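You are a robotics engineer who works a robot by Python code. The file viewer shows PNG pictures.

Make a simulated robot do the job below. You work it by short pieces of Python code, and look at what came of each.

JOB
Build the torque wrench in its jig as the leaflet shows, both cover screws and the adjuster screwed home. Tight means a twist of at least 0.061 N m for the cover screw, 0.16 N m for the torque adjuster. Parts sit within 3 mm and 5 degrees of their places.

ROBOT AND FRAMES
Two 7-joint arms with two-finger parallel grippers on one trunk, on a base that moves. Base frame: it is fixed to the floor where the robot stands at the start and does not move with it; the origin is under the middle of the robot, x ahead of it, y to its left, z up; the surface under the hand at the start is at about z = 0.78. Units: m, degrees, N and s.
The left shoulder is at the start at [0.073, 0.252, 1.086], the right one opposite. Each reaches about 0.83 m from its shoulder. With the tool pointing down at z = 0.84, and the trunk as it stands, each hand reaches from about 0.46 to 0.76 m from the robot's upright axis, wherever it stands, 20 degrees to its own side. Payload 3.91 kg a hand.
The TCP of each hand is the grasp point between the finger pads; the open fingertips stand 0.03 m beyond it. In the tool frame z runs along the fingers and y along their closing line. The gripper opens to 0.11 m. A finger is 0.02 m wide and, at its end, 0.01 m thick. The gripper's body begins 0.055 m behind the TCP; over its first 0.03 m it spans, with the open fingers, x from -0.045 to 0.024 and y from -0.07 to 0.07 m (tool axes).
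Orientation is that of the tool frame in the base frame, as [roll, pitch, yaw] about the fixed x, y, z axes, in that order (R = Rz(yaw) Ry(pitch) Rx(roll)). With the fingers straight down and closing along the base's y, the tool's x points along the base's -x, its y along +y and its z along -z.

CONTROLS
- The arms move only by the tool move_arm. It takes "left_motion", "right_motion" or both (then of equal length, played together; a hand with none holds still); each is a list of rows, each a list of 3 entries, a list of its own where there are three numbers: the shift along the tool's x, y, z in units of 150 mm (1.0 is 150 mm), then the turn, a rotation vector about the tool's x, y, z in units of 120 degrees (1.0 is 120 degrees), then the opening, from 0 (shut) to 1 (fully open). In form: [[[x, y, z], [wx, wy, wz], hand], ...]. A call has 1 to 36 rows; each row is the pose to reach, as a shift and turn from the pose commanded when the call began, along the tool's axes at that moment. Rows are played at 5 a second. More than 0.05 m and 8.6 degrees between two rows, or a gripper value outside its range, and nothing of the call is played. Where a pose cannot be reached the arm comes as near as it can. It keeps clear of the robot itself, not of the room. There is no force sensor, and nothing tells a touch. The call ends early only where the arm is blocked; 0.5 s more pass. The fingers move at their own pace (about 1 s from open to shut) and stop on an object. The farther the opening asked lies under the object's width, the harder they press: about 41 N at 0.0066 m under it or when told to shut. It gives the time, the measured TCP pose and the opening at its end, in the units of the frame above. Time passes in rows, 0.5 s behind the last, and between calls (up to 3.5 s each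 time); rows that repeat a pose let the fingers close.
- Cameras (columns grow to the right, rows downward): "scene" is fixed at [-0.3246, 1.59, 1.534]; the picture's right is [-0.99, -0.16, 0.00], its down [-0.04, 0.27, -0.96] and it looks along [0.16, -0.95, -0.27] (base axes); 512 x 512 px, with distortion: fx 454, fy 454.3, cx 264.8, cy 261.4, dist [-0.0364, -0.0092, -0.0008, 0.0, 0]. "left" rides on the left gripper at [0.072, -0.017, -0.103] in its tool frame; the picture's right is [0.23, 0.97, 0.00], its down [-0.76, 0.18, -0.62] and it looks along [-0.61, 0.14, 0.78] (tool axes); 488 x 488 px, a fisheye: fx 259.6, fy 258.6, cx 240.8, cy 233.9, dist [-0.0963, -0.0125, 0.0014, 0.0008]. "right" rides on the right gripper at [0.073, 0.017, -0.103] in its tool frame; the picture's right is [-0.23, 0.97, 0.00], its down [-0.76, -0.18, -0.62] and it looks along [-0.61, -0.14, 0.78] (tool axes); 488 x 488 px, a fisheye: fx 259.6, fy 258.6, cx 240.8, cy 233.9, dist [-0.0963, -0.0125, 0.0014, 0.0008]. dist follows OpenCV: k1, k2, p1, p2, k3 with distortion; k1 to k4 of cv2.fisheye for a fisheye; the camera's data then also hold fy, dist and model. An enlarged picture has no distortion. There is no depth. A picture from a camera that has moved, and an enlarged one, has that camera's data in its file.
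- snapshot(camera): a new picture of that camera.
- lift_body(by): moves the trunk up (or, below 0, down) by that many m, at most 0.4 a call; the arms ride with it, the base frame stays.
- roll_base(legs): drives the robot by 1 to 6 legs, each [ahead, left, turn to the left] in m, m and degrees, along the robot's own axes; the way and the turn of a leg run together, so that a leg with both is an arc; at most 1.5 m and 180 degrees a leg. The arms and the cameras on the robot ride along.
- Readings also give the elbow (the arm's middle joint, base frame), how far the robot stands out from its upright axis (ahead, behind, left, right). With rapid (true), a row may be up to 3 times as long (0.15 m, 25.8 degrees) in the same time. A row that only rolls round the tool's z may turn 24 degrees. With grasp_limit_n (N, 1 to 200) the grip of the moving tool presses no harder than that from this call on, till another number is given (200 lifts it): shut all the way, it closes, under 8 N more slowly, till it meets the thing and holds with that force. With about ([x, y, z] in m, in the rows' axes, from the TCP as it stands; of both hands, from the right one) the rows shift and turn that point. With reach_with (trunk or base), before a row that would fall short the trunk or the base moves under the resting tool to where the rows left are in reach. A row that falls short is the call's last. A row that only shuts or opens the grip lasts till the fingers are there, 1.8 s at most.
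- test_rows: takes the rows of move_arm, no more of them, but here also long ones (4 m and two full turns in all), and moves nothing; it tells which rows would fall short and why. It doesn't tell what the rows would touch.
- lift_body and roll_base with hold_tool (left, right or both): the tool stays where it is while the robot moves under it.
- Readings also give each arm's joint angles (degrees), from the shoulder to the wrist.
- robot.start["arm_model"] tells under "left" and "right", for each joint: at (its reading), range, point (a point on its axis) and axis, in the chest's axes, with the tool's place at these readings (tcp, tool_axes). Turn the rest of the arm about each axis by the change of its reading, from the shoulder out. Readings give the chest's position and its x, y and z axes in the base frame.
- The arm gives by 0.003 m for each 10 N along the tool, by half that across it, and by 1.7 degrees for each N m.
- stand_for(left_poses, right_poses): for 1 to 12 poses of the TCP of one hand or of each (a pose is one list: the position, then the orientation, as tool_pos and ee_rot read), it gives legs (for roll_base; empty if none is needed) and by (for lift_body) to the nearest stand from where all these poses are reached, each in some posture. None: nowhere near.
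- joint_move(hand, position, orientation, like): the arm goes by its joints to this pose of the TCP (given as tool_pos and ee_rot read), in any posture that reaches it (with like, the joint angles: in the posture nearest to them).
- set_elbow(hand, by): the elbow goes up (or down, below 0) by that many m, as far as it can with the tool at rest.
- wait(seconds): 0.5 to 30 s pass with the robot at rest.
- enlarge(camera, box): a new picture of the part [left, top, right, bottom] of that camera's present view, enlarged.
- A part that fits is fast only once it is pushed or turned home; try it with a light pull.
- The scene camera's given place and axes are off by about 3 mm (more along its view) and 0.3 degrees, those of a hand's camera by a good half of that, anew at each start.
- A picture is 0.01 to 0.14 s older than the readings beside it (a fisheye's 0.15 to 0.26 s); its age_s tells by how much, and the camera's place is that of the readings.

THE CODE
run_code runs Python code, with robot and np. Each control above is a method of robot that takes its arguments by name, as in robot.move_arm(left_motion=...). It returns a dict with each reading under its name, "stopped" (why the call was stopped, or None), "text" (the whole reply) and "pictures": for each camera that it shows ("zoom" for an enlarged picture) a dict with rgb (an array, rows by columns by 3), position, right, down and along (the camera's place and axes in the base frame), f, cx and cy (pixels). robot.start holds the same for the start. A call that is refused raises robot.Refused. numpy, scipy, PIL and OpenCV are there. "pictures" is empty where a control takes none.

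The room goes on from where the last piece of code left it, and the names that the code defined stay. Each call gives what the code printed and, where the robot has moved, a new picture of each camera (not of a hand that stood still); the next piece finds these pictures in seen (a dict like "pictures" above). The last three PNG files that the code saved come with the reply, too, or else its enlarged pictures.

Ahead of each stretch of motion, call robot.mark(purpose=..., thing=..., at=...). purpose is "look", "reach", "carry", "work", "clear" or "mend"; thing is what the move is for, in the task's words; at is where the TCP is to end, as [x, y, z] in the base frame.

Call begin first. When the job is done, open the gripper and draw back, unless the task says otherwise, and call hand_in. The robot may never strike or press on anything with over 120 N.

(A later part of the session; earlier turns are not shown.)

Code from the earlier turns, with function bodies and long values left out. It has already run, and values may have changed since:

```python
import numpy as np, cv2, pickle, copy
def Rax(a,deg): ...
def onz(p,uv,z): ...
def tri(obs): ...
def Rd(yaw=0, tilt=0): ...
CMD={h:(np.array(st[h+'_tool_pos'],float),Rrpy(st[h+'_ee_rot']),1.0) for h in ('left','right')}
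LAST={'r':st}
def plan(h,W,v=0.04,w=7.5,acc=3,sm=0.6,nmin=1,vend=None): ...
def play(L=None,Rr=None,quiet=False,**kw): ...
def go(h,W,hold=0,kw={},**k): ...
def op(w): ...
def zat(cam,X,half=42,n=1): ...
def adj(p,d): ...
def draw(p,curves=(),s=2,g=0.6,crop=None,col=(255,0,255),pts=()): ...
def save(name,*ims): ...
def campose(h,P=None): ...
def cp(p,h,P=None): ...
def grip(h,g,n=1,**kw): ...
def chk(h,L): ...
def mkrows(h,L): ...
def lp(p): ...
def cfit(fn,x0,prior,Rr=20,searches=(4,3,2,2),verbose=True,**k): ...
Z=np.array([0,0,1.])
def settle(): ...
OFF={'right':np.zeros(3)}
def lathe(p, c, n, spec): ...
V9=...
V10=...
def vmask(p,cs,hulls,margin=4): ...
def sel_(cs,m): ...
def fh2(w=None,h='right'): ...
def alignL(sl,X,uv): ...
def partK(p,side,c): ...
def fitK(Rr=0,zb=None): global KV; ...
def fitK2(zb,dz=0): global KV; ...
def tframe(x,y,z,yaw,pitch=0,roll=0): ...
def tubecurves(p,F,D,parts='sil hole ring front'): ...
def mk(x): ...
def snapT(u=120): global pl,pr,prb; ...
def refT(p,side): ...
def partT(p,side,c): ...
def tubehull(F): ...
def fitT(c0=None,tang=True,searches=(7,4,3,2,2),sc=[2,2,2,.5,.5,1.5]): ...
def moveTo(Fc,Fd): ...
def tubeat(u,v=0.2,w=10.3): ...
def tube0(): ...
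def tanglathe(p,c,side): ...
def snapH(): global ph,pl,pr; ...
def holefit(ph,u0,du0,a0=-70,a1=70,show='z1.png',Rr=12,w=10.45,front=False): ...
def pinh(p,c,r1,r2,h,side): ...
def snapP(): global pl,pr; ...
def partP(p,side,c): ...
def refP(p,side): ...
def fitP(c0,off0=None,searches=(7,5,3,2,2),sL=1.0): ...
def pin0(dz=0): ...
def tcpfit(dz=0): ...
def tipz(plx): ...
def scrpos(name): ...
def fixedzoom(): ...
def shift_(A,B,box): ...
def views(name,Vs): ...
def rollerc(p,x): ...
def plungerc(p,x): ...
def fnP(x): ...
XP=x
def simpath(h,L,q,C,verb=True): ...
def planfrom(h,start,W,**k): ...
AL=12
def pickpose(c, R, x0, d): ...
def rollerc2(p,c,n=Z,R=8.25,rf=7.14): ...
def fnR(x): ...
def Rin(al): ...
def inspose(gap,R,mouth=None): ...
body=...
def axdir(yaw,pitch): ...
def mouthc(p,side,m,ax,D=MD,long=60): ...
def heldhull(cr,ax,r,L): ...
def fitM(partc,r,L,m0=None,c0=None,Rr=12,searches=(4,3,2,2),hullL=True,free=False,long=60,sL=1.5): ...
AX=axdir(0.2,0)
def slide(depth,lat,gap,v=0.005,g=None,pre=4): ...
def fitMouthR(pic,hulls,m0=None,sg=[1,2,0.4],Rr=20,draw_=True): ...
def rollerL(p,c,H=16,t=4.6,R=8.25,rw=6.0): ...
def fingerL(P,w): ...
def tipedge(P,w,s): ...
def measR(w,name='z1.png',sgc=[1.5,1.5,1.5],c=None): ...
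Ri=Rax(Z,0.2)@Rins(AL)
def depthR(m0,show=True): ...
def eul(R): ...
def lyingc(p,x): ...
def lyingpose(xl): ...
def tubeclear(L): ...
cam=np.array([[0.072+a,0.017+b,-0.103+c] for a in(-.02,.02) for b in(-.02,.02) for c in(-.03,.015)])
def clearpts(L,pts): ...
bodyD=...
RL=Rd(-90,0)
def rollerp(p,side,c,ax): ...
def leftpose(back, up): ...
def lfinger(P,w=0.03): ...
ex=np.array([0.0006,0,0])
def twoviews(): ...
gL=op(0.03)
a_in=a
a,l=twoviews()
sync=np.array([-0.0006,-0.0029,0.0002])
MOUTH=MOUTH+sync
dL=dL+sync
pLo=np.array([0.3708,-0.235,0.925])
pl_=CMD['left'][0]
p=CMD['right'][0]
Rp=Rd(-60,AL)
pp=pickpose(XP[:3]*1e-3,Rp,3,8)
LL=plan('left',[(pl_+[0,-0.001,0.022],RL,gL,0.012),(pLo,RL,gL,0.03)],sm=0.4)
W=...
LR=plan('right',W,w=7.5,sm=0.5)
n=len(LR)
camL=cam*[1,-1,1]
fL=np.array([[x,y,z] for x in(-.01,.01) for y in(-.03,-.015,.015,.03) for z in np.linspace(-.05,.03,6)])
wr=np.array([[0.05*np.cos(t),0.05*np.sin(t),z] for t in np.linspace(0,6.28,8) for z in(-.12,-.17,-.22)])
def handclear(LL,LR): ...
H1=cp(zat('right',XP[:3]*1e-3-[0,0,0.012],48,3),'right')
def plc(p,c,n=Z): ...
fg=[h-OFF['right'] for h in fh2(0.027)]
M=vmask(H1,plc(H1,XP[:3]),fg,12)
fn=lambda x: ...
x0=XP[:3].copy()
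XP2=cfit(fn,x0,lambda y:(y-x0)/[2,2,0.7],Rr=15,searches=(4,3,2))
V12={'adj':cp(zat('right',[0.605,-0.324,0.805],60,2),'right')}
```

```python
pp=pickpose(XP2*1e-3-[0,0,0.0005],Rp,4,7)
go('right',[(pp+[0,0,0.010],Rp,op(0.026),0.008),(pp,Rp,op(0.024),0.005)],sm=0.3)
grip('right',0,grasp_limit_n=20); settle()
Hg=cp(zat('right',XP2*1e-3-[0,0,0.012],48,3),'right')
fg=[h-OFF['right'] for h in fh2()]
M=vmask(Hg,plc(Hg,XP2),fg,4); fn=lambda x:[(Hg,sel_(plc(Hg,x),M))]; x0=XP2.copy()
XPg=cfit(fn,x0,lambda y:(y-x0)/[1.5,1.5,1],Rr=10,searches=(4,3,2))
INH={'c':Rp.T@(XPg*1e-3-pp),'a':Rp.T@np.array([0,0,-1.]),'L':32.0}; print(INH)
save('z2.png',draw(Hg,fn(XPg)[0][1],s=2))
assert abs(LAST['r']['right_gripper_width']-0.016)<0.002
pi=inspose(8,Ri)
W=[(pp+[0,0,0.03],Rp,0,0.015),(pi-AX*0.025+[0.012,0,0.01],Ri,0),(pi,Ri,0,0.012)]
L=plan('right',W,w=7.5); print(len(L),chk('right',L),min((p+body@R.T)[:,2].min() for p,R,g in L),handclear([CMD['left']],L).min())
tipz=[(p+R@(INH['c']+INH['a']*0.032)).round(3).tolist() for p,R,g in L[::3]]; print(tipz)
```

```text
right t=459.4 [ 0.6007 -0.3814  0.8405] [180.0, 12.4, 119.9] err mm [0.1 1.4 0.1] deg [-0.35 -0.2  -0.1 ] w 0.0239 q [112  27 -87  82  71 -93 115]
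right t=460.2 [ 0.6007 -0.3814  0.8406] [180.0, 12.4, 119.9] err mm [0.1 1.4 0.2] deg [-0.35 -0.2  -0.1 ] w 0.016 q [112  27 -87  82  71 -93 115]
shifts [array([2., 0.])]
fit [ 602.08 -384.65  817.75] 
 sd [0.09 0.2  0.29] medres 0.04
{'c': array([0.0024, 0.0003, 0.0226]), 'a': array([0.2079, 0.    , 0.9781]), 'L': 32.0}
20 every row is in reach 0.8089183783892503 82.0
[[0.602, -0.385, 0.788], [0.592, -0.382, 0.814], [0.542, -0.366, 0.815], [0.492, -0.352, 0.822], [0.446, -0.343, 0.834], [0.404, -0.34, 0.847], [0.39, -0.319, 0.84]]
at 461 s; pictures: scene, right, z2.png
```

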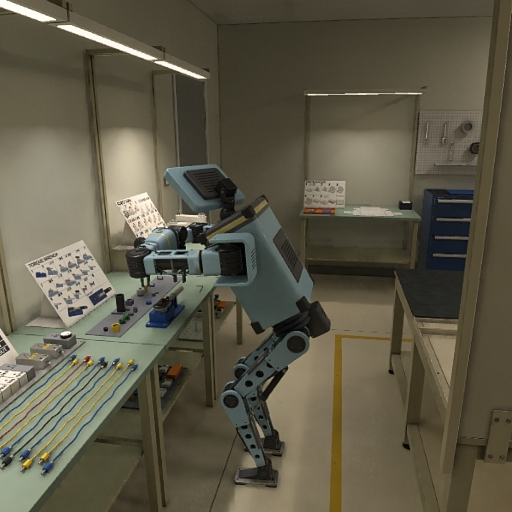

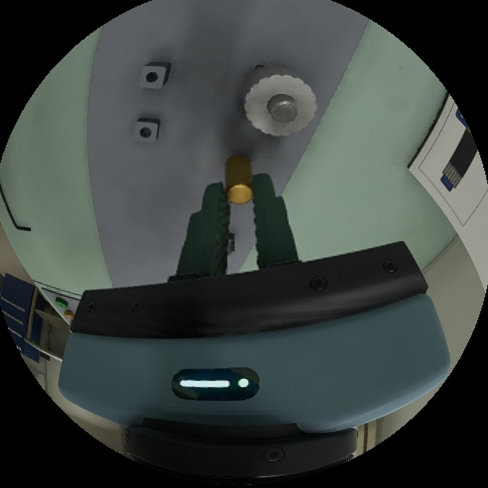

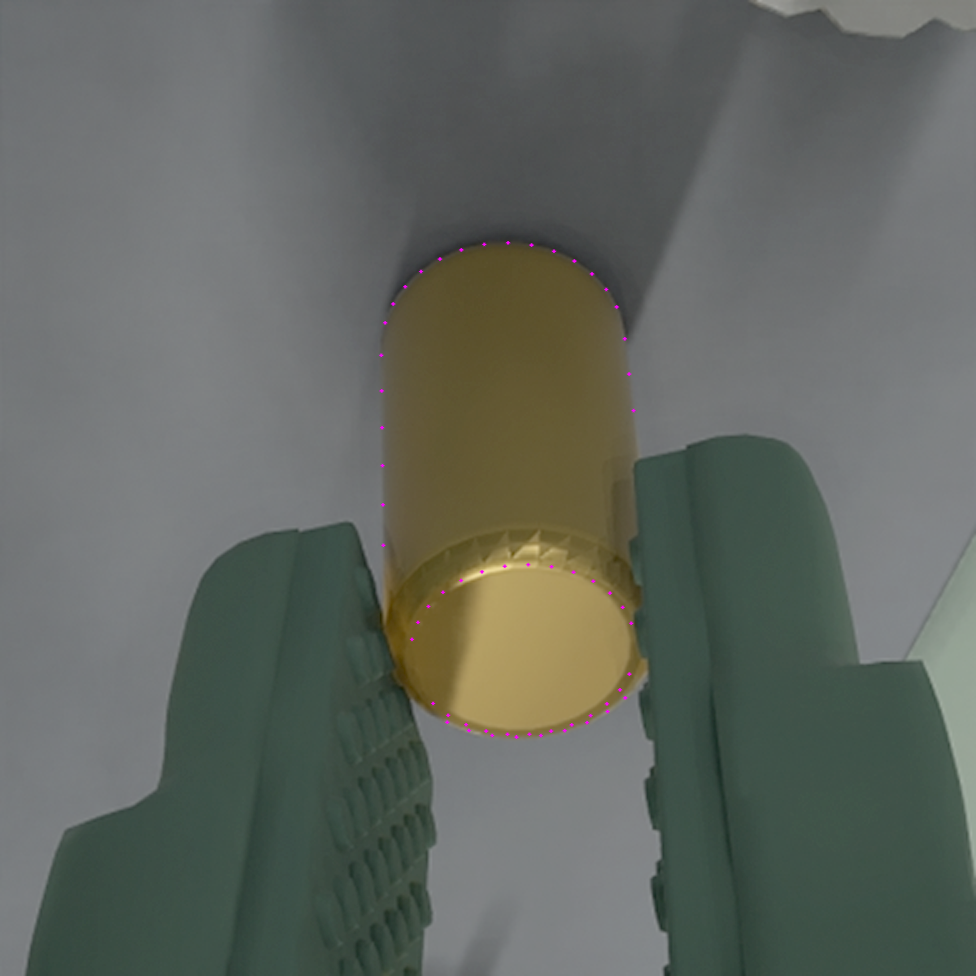

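```python
robot.mark(purpose='carry',thing='gold plunger',at=inspose(-22.5,Ri).tolist())
play(None,L); settle(); print(LAST['r']['right_elbow'])
LPOSE=campose('left'); LADJ=np.zeros(6); LADJ[:3]=LPOSE[1].T@(dL*1000)
pr=zat('right',MOUTH-AX*0.016,56,3); pl=zat('left',MOUTH-AX*0.004,41,4)
def plungerp(p,side,c,ax):
    if side=='right': return lathe(p,c,-ax,[('full',0,6.75,32),('sil',8,8.28,30),('near',30.6,8.28,70),('far',1.3,8.2,70)])
    return lathe(p,c,-ax,[('near',32,6.7,75),('sil',12,8.28,30)])
x,gap,lat=fitM(plungerp,8.3,32,Rr=16,long=40,sL=2.5)
l=adj(adj(lp(pl),LADJ),x[8:14]); save('z2.png',draw(l,plungerp(l,'left',x[5:8],AX)+mouthc(l,'left',x[:3],AX),s=2))
```

```text
right t=465.0 [ 0.3904 -0.3706  0.8411] [179.0, -77.8, 91.3] err mm [ 0.9  1.  -0.4] deg [-0.2  -0.21  0.12] w 0.016 q [ 58  66 -54 116 144 -44  86]
[0.1607, -0.7492, 0.9548]
mouth [ 390.75 -310.05  839.47] yaw,pitch [0.2  0.23] inhand [ 2.6   0.3  22.22] adjL [-0.22  1.78 -2.61 -0.02  0.03 -0.04] [9.8  8.88]
gap 7.27 move sideways [1.14 0.   0.01]
at 466 s; pictures: scene, right, z1.png, z2.png
```

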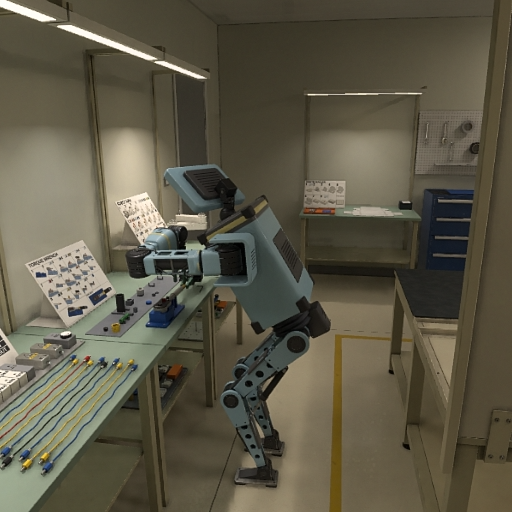

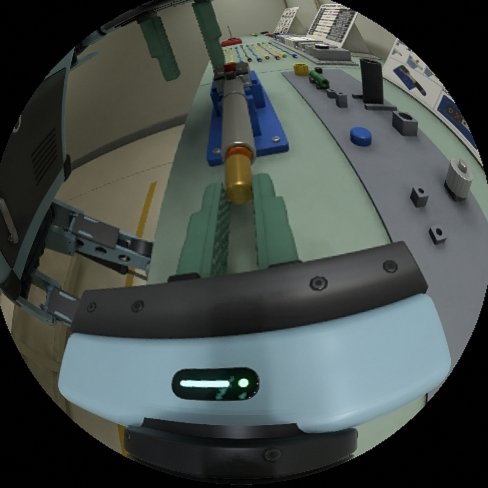

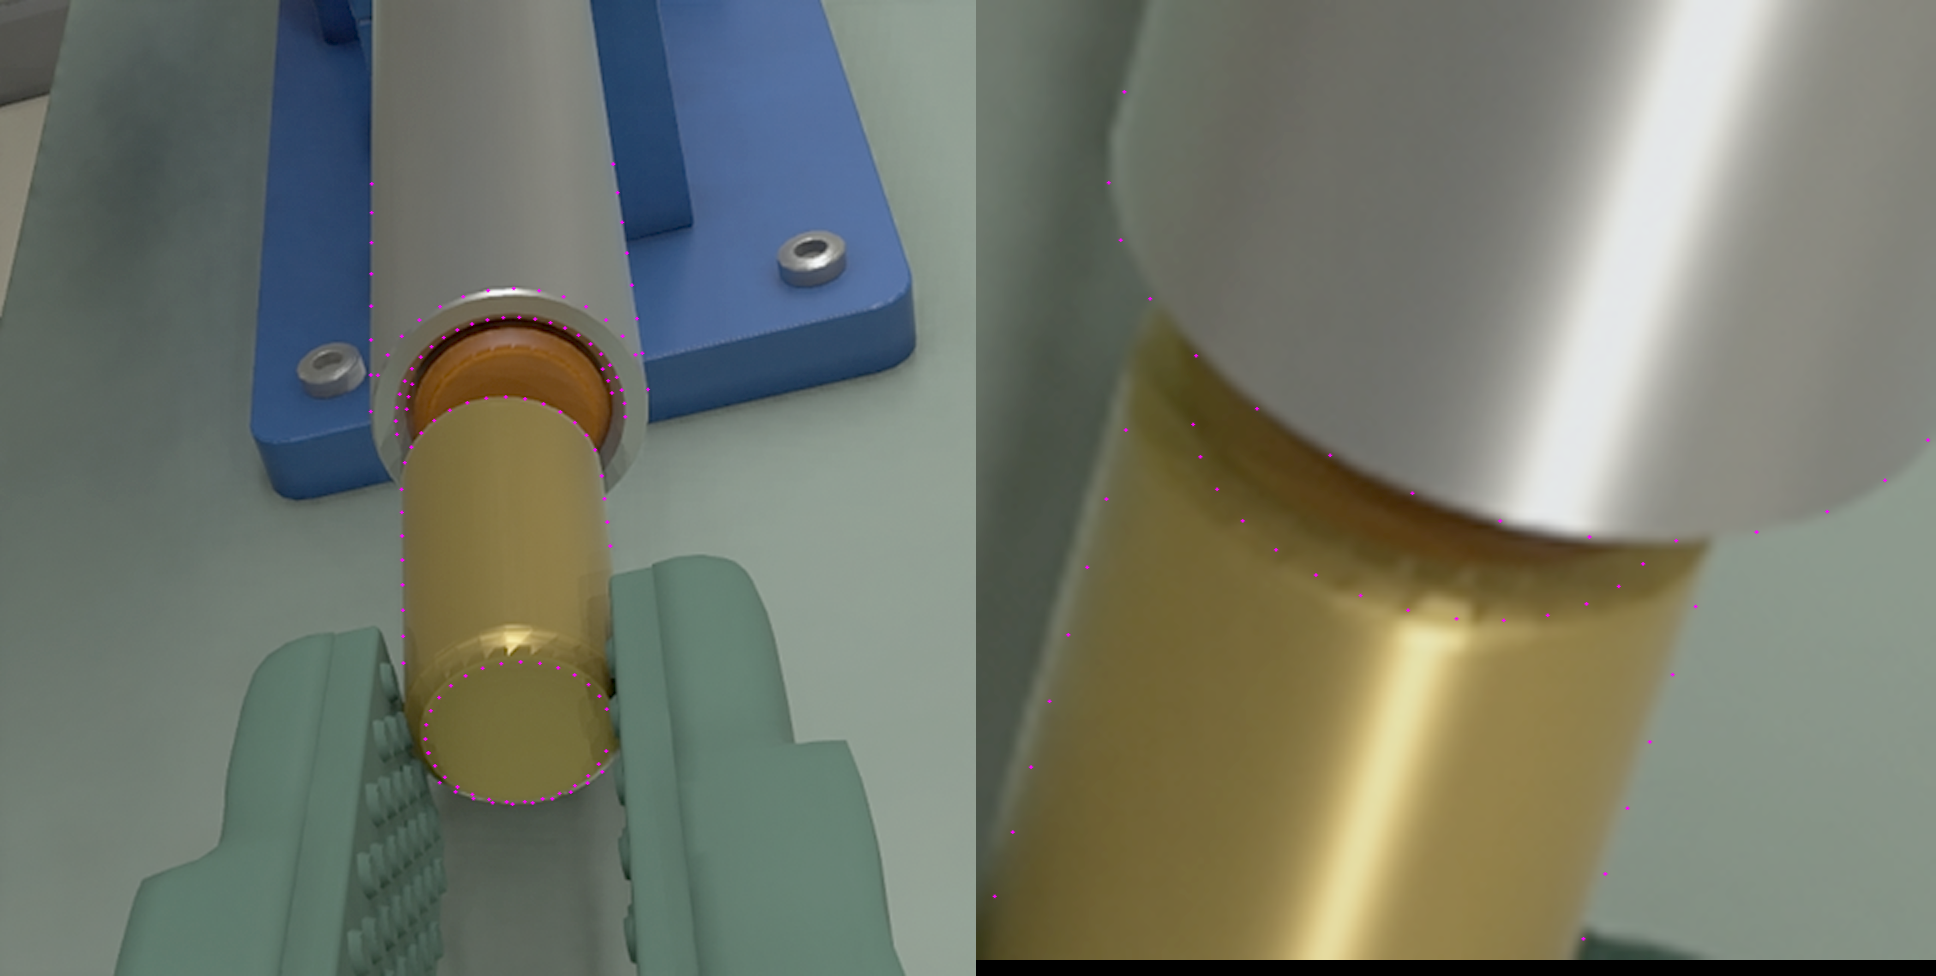

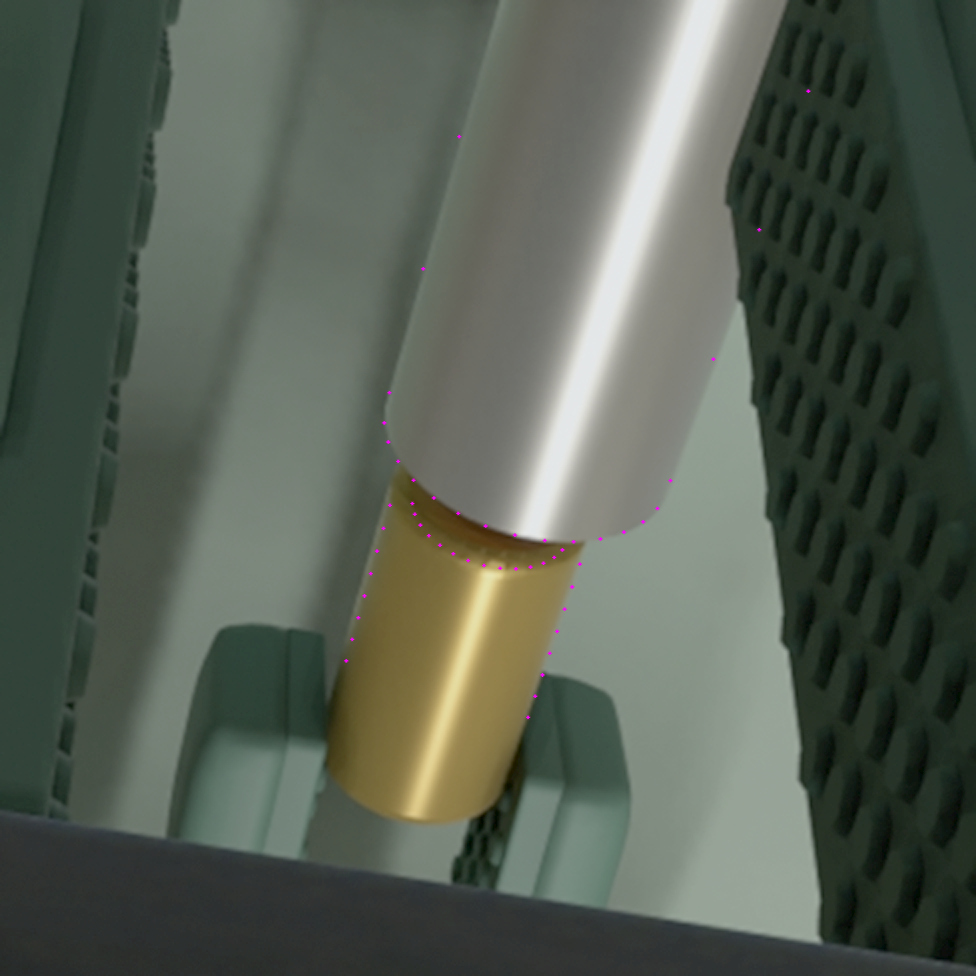

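```python
def plungerp(p,side,c,ax):
    if side=='right': return lathe(p,c,-ax,[('full',0,6.75,32),('sil',8,8.28,30),('near',30.6,8.28,70),('far',1.3,8.2,70)])
    return lathe(p,c,-ax,[('near',1.35,8.2,70),('sil',12,8.28,30)])
x,gap,lat=fitM(plungerp,8.3,32,m0=x[:3]+[0,-1,1],Rr=16,long=40,sL=2.5)
l=adj(adj(lp(pl),LADJ),x[8:14]); save('z1.png',draw(l,plungerp(l,'left',x[5:8],AX)+mouthc(l,'left',x[:3],AX)+lathe(l,x[5:8],-AX,[('near',32,6.7,75)]),s=4,crop=(MOUTH-AX*0.018,115)))
```

```text
mouth [ 390.83 -312.62  840.95] yaw,pitch [0.09 0.06] inhand [ 2.52  0.29 22.41] adjL [-0.23  3.02 -1.04 -0.03  0.01 -0.01] [9.8  8.88]
gap 4.54 move sideways [1.22 0.   1.64]
at 466 s; pictures: z1.png
```

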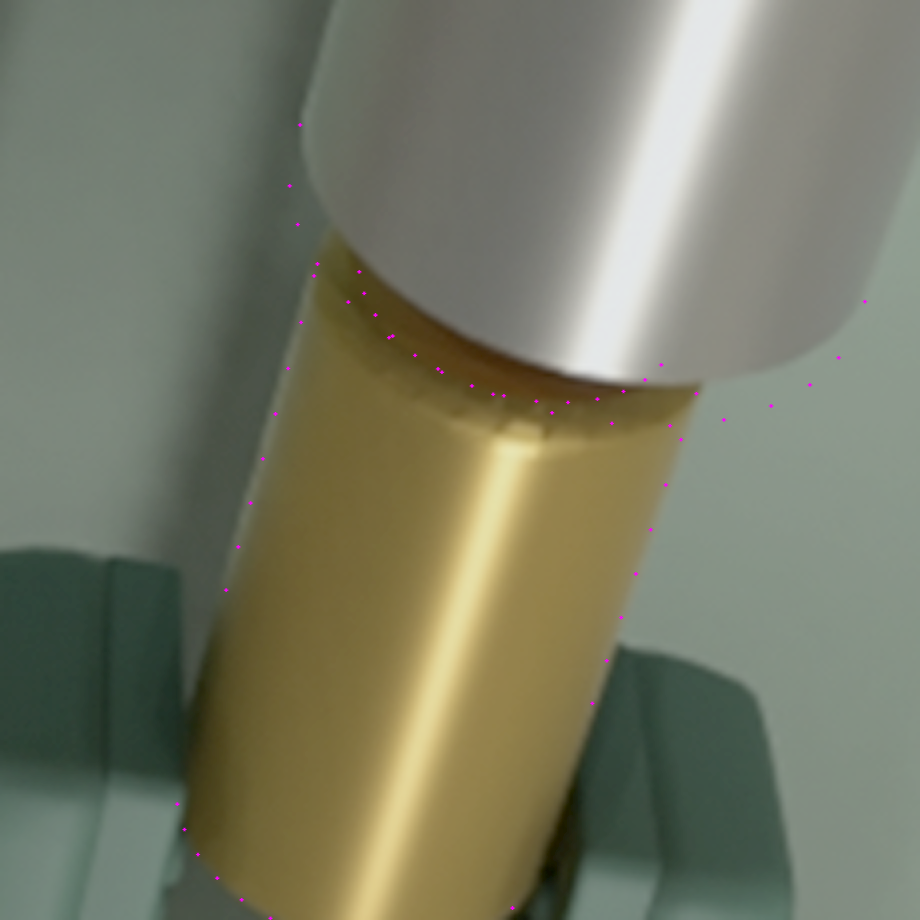

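```python
LADJ=LADJ+x[8:14]
x,gap,lat=fitM(plungerp,8.3,32,m0=x[:3]+[0,1.6,-1.0],c0=x[5:8],Rr=0,searches=(5,4,3,2),long=40,sL=2.5)
l=adj(adj(lp(pl),LADJ),x[8:14]); save('z1.png',draw(l,plungerp(l,'left',x[5:8],AX)+mouthc(l,'left',x[:3],AX)+lathe(l,x[5:8],-AX,[('near',32,6.7,75)]),s=4,crop=(MOUTH-AX*0.022,122)))
```

```text
mouth [ 390.79 -311.19  840.09] yaw,pitch [ 0.14 -0.05] inhand [ 2.61  0.32 22.21] adjL [-0.17 -0.06 -1.49 -0.   -0.   -0.  ] [9.8  8.88]
gap 6.15 move sideways [1.15 0.   0.66]
at 466 s; pictures: z1.png
```

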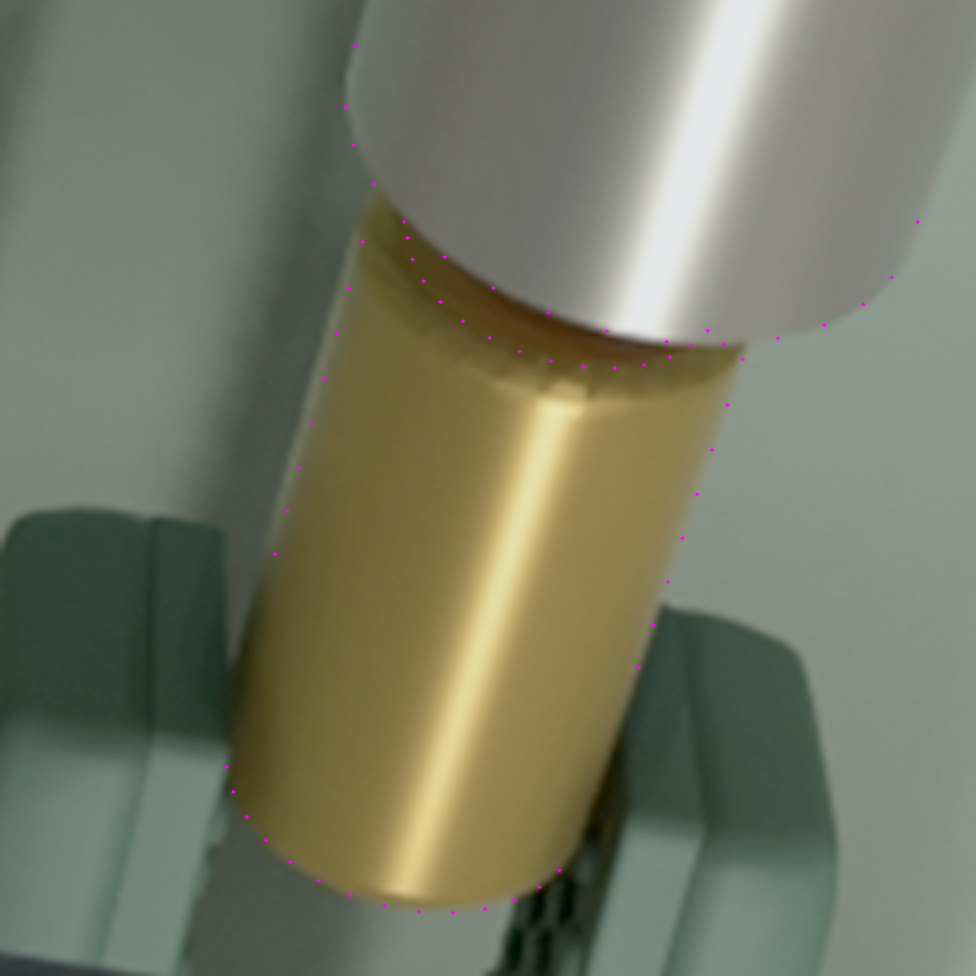

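```python
INH['c']=Ri.T@(x[5:8]*1e-3-CMD['right'][0]); MOUTH=x[:3]*1e-3
robot.mark(purpose='work',thing='gold plunger',at=inspose(-22.8,Ri).tolist())
slide(22.8,lat,gap,v=0.005,pre=3.5)
pr=zat('right',MOUTH-AX*0.004,44,3); a=cp(pr,'right'); cr=(CMD['right'][0]+Ri@INH['c'])*1000
save('z1.png',draw(a,mouthc(a,'right',MOUTH*1000,AX)+lathe(a,cr,-AX,[('full',0,6.75,32)]),s=2))
```

```text
right t=467.5 [ 0.3896 -0.3428  0.8406] [178.9, -77.8, 91.3] err mm [-1.  -0.1 -1.6] deg [-0.2  -0.23  0.02] w 0.016 q [ 60  62 -56 117 139 -41  91]
at 468 s; pictures: scene, right, z1.png
```

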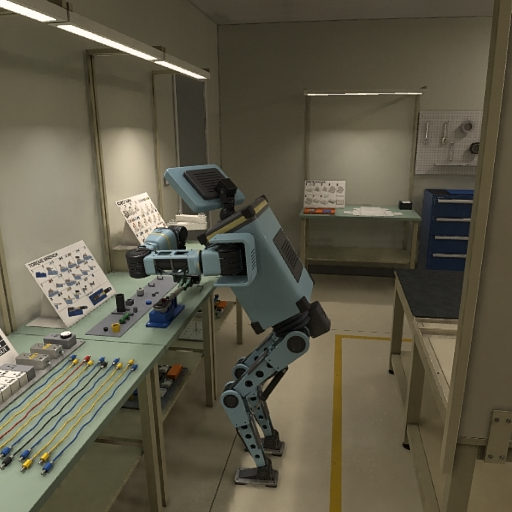

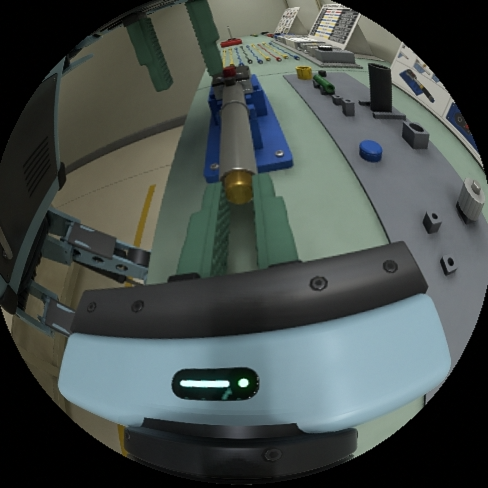

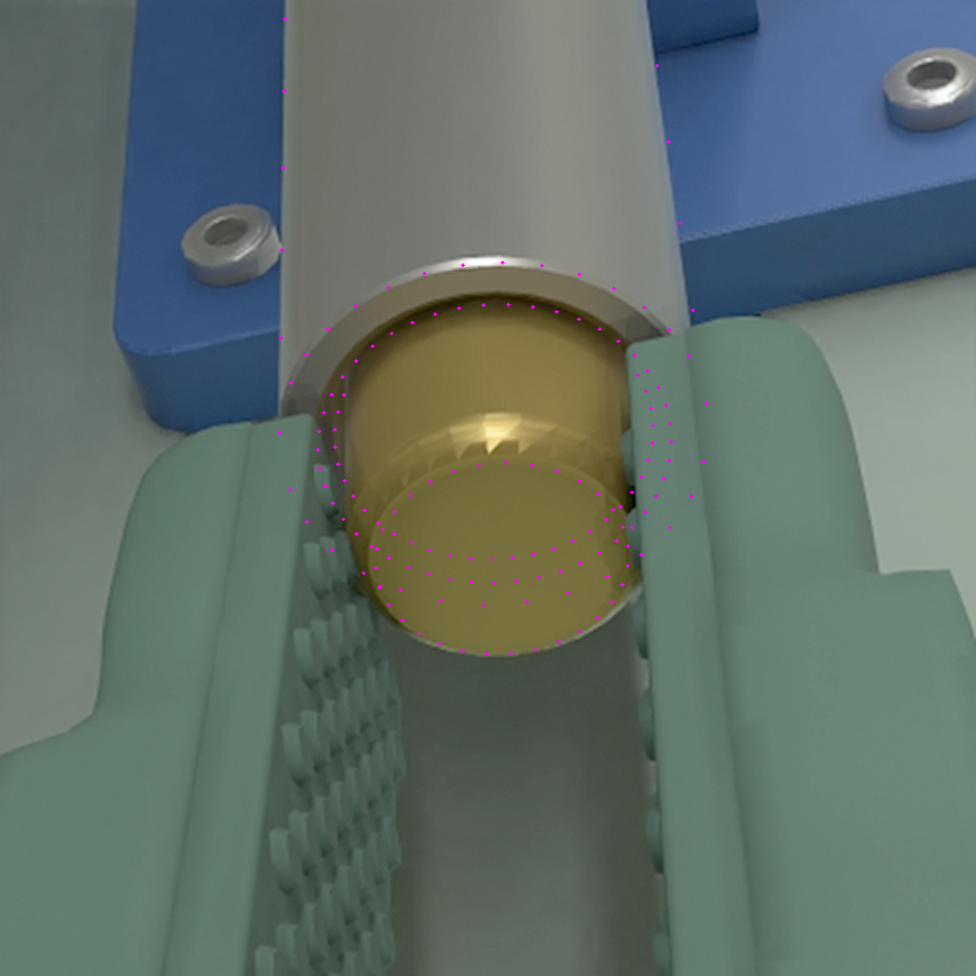

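```python
p=CMD['right'][0].copy()
robot.mark(purpose='clear',thing='gold plunger',at=(p-AX*0.02).tolist())
play(None,[(p,Ri,op(0.014)),(p,Ri,op(0.022)),(p-AX*0.0005,Ri,op(0.024))]+planfrom('right',(p-AX*0.0005,Ri,op(0.024)),[(p-AX*0.022+[0,0,0.002],Ri,op(0.026),0.008)])); settle()
pr=zat('right',MOUTH-AX*0.004,41,3); a=cp(pr,'right')
fg=[h-OFF['right'] for h in fh2()]
xm,a,cs=fitMouthR(pr,fg+heldhull(cr,AX,8.3,9),m0=MOUTH*1000,sg=[1,1.5,0.6])
def fn(x): 
    ax=Rax([1,0,0],x[3])@AX; return [(a,lathe(a,x[:3],-ax,[('full',0,6.75,32),('sil',2,8.28,8),('far',1.3,8.2,70)]))]
x0=np.r_[cr,0]; xr=cfit(fn,x0,lambda y:(y-x0)/[1,1.5,1,5],Rr=14,searches=(3,2,2)); print(xm,xr[:3]-xm)
save('z1.png',draw(a,cs+fn(xr)[0][1],s=4,crop=(MOUTH-AX*0.004,130)))
```

```text
right t=470.1 [ 0.3911 -0.3637  0.8436] [179.0, -77.8, 91.3] err mm [ 0.4  0.9 -0.6] deg [-0.2  -0.21  0.12] w 0.0255 q [ 58  65 -54 116 142 -44  88]
shifts [array([3., 6.])]
fit [ 391.26 -322.12  840.58    0.25] 
 sd [0.07 0.49 0.38 1.15] medres 0.10
[ 391.0132 -311.5424  839.8387] [  0.2467 -10.5731   0.737 ]
at 471 s; pictures: scene, right, z1.png
```

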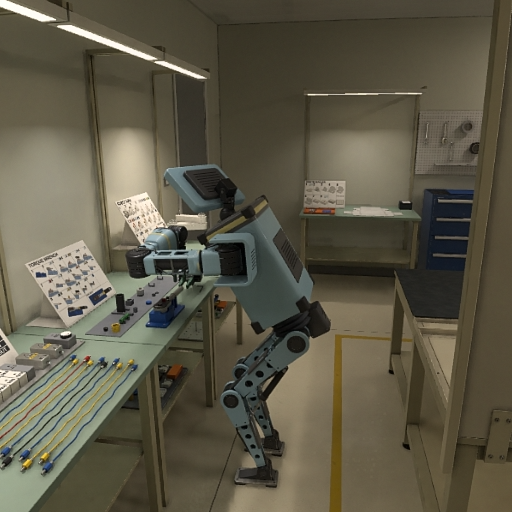

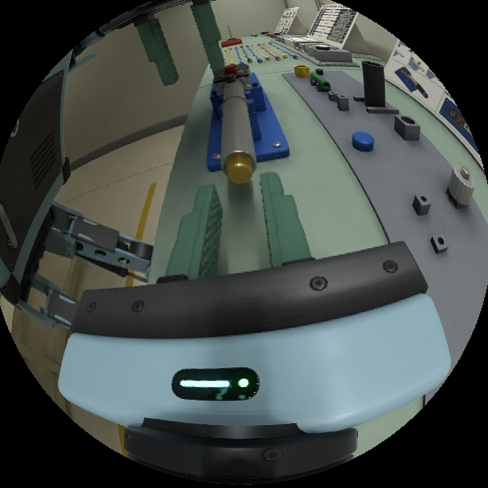

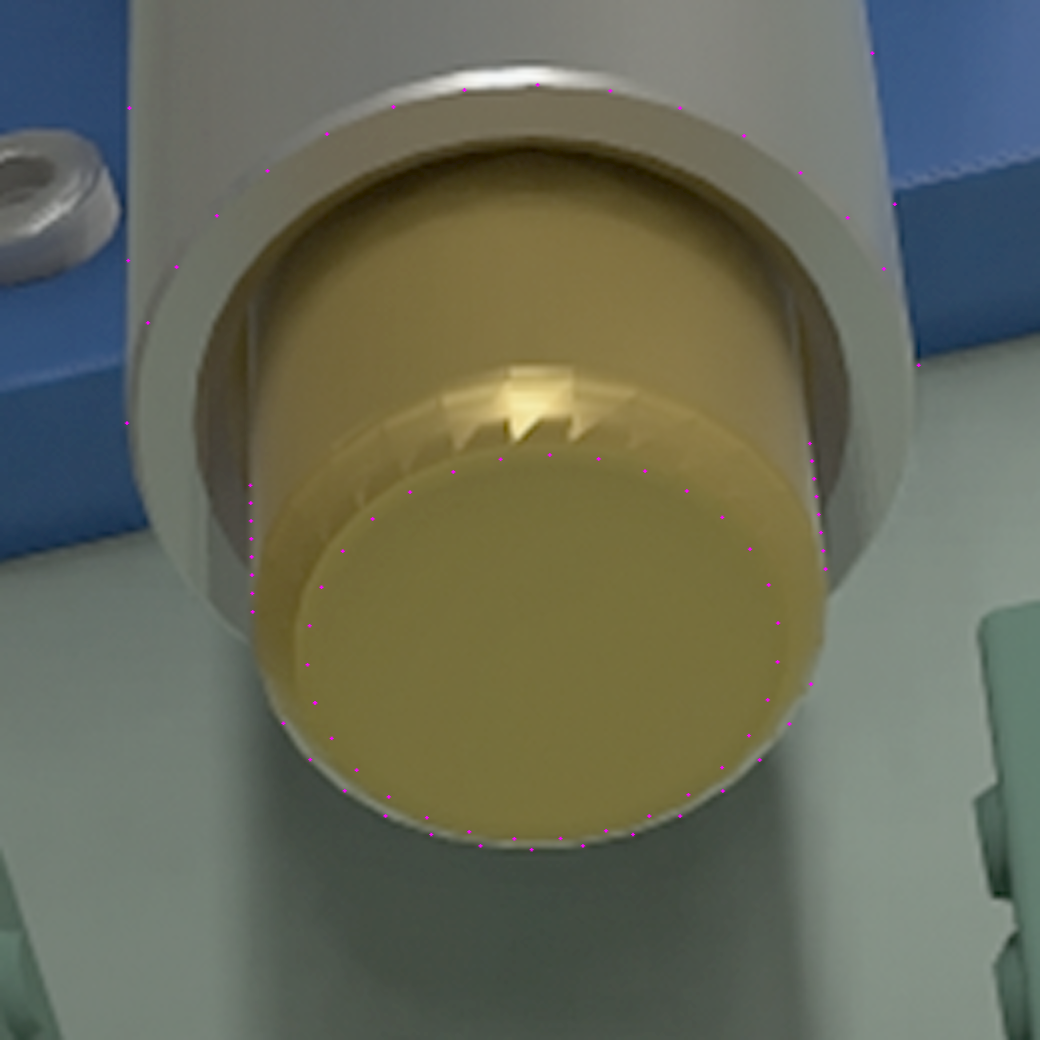

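```python
V13={k:cp(zat('right',X,41,3),'right') for k,X in (('spring',[0.545,-0.015,0.795]),('collar',[0.545,0.075,0.795]),('grip',[0.601,-0.114,0.825]),('cap',[0.522,-0.228,0.79]),('adj',[0.605,-0.324,0.805]))}
save('z1.png',*[draw(V13[k],s=1) for k in ('spring','grip','cap','adj')])
save('z2.png',draw(V9['spring'],s=2),draw(V10['spring'],s=2))
sc1=zat('scene',[0.55,0.03,0.80],42,3); save('z3.png',draw(sc1,s=3,crop=([0.55,0.03,0.80],200)))
```

```text
at 471 s; pictures: z1.png, z2.png, z3.png
```

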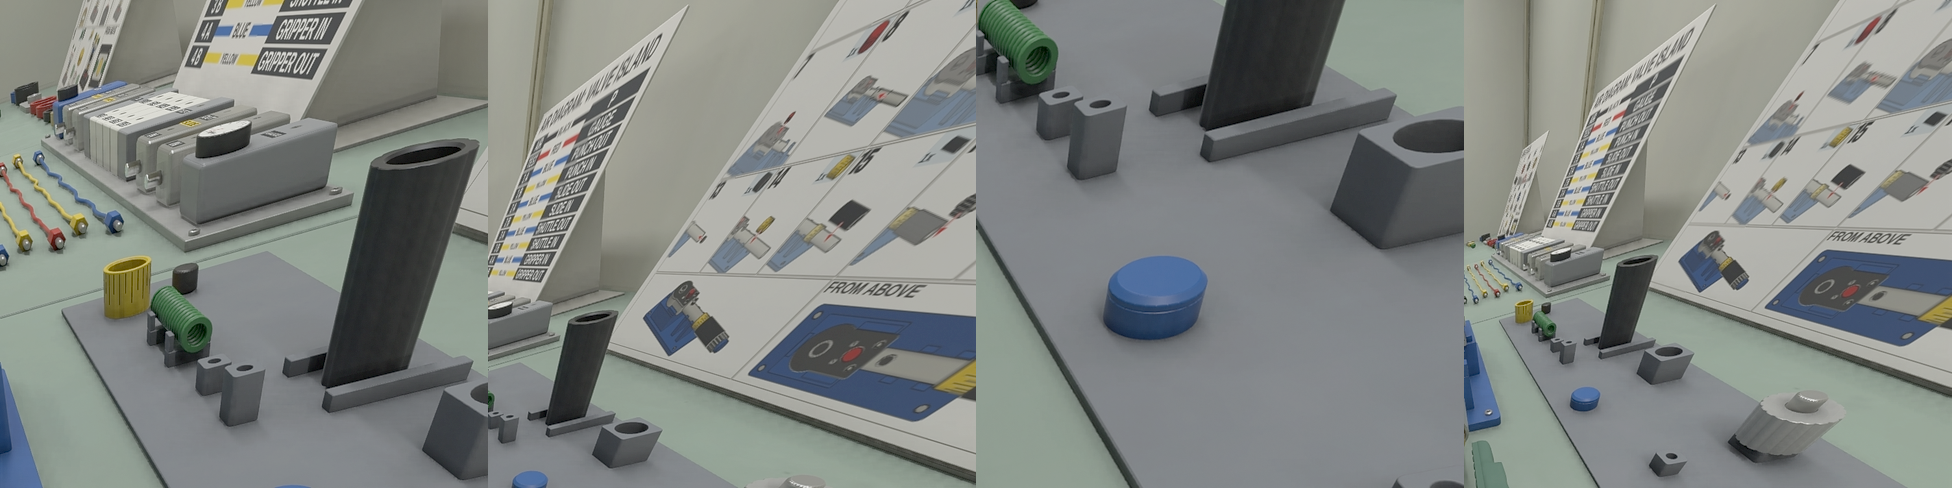

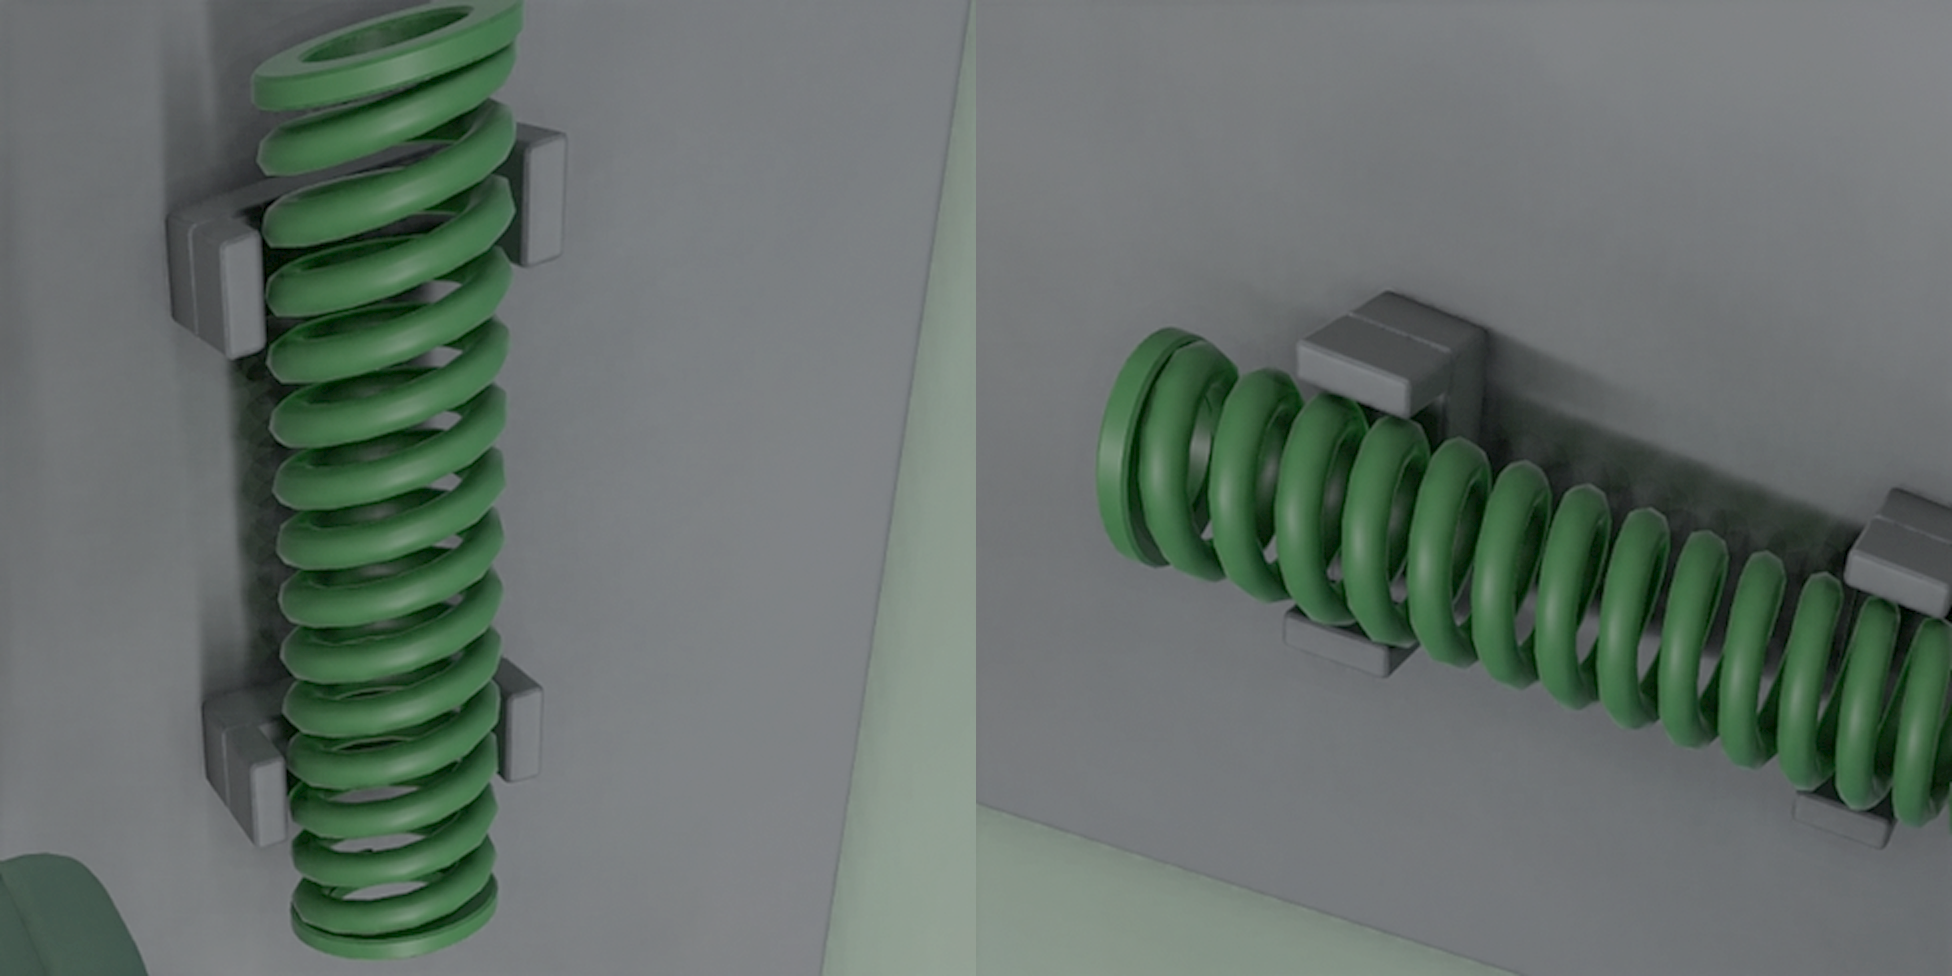

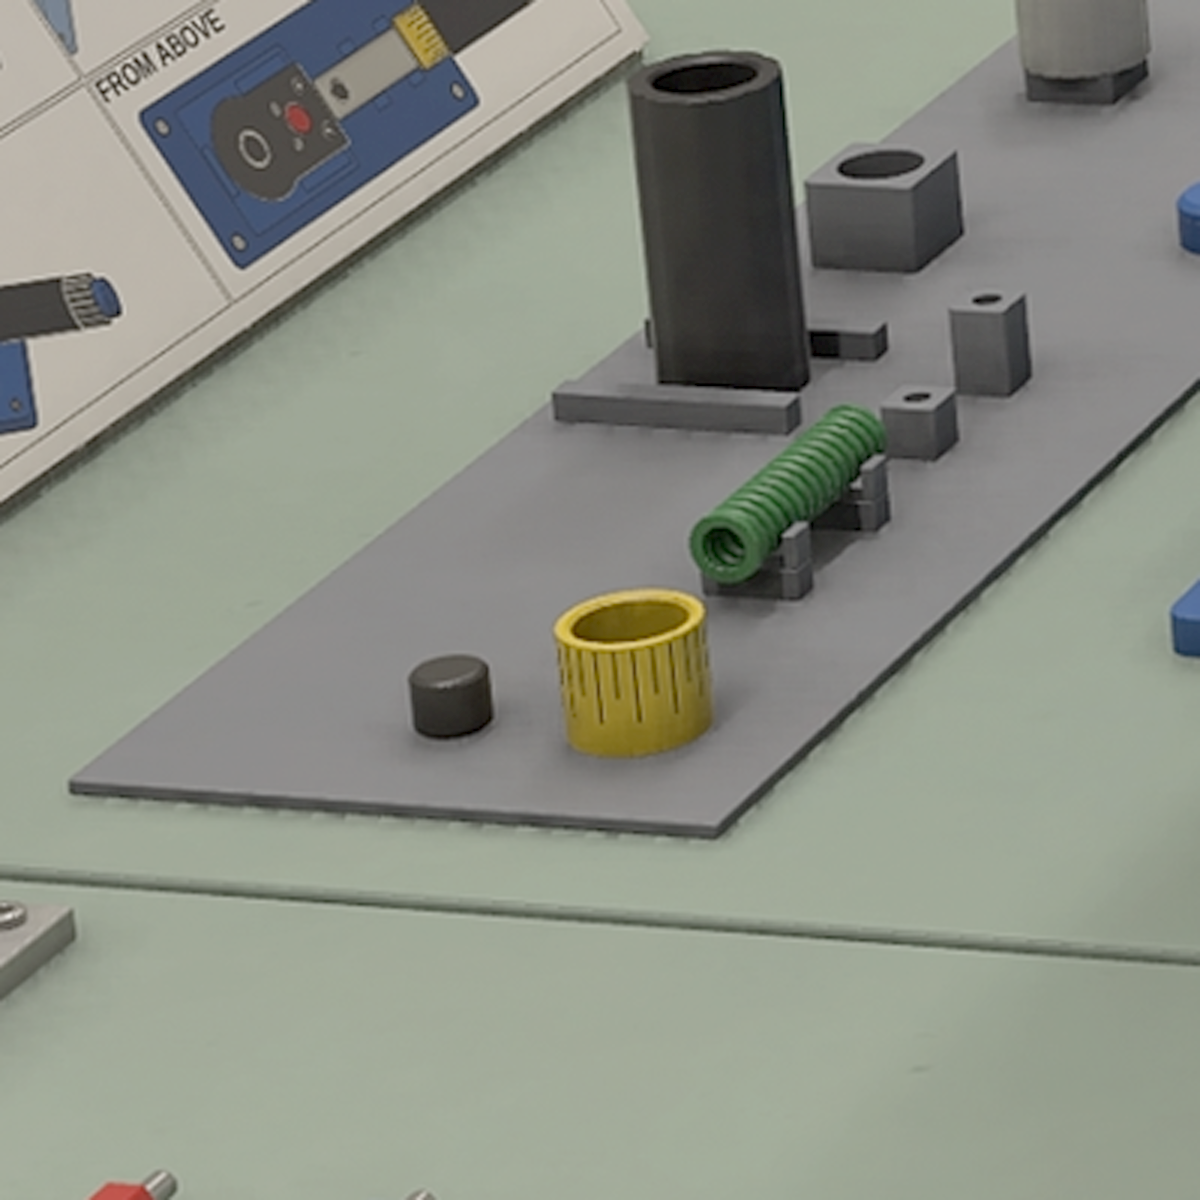

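```python
A=V9['spring'];B=V10['spring'];Cc=V13['spring']
rear=tri([(A,(386/2,33/2)),(Cc,(195,333))]); print(rear)
def springc(p,x,which):
    c=x[:3]; ax=Rax(Z,x[3])@np.array([0,1.,0]); Ls,R,ri=x[4:7]; cs=[]
    if 'rf' in which: cs+=lathe(p,c,-ax,[('full',0,R,32),('full',0,ri,24)])
    if 'rn' in which: cs+=lathe(p,c,-ax,[('near',0,R,80)])
    if 'fn' in which: cs+=lathe(p,c,-ax,[('near',Ls,R,80)])
    if 'ff' in which: cs+=lathe(p,c+ax*Ls,ax,[('full',0,R,32),('full',0,ri,24)])
    return cs
c=rear[0]*1000
f=onz(A,(395/2,958/2),c[2]*1e-3+0.008)*1000; print(f,np.linalg.norm((f-c)[:2]))
x0=np.r_[c,np.degrees(np.arctan2(-(f-c)[0],(f-c)[1])),np.linalg.norm((f-c)[:2]),8.2,5,np.zeros(6)]
def fn(x): return [(A,springc(A,x,'rf fn')),(adj(B,np.r_[x[7:10],0,0,0]),springc(B,x,'rn')),(adj(Cc,np.r_[x[10:13],0,0,0]),springc(Cc,x,'rf'))]
XS=cfit(fn,x0,lambda y:np.r_[(y-x0)[3:7]/[3,3,1,1],y[7:10]/0.5,y[10:]/1.0],Rr=10,searches=(4,3,2,2)); o=fn(XS)
save('z1.png',draw(*o[0],s=2),draw(*o[1],s=1),draw(*o[2],s=6,crop=(XS[:3]*1e-3,40)))
```

```text
(array([ 0.5385, -0.0525,  0.8016]), array([0.9856, 0.9856]))
[541.9436  12.1493 809.6311] 64.77455636275909
shifts [array([-9.,  2.]), array([-10., -10.]), array([0., 0.])]
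fit [539.11 -52.22 800.76  -4.66  59.36   8.31   5.06  -0.    -0.    -0.     0.73   0.34  -0.09] 
 sd [0.35 0.16 1.   0.27 0.45 0.11 0.16 0.5  0.5  0.5  0.45 0.96 0.98] medres 0.07
at 471 s; pictures: z1.png
```

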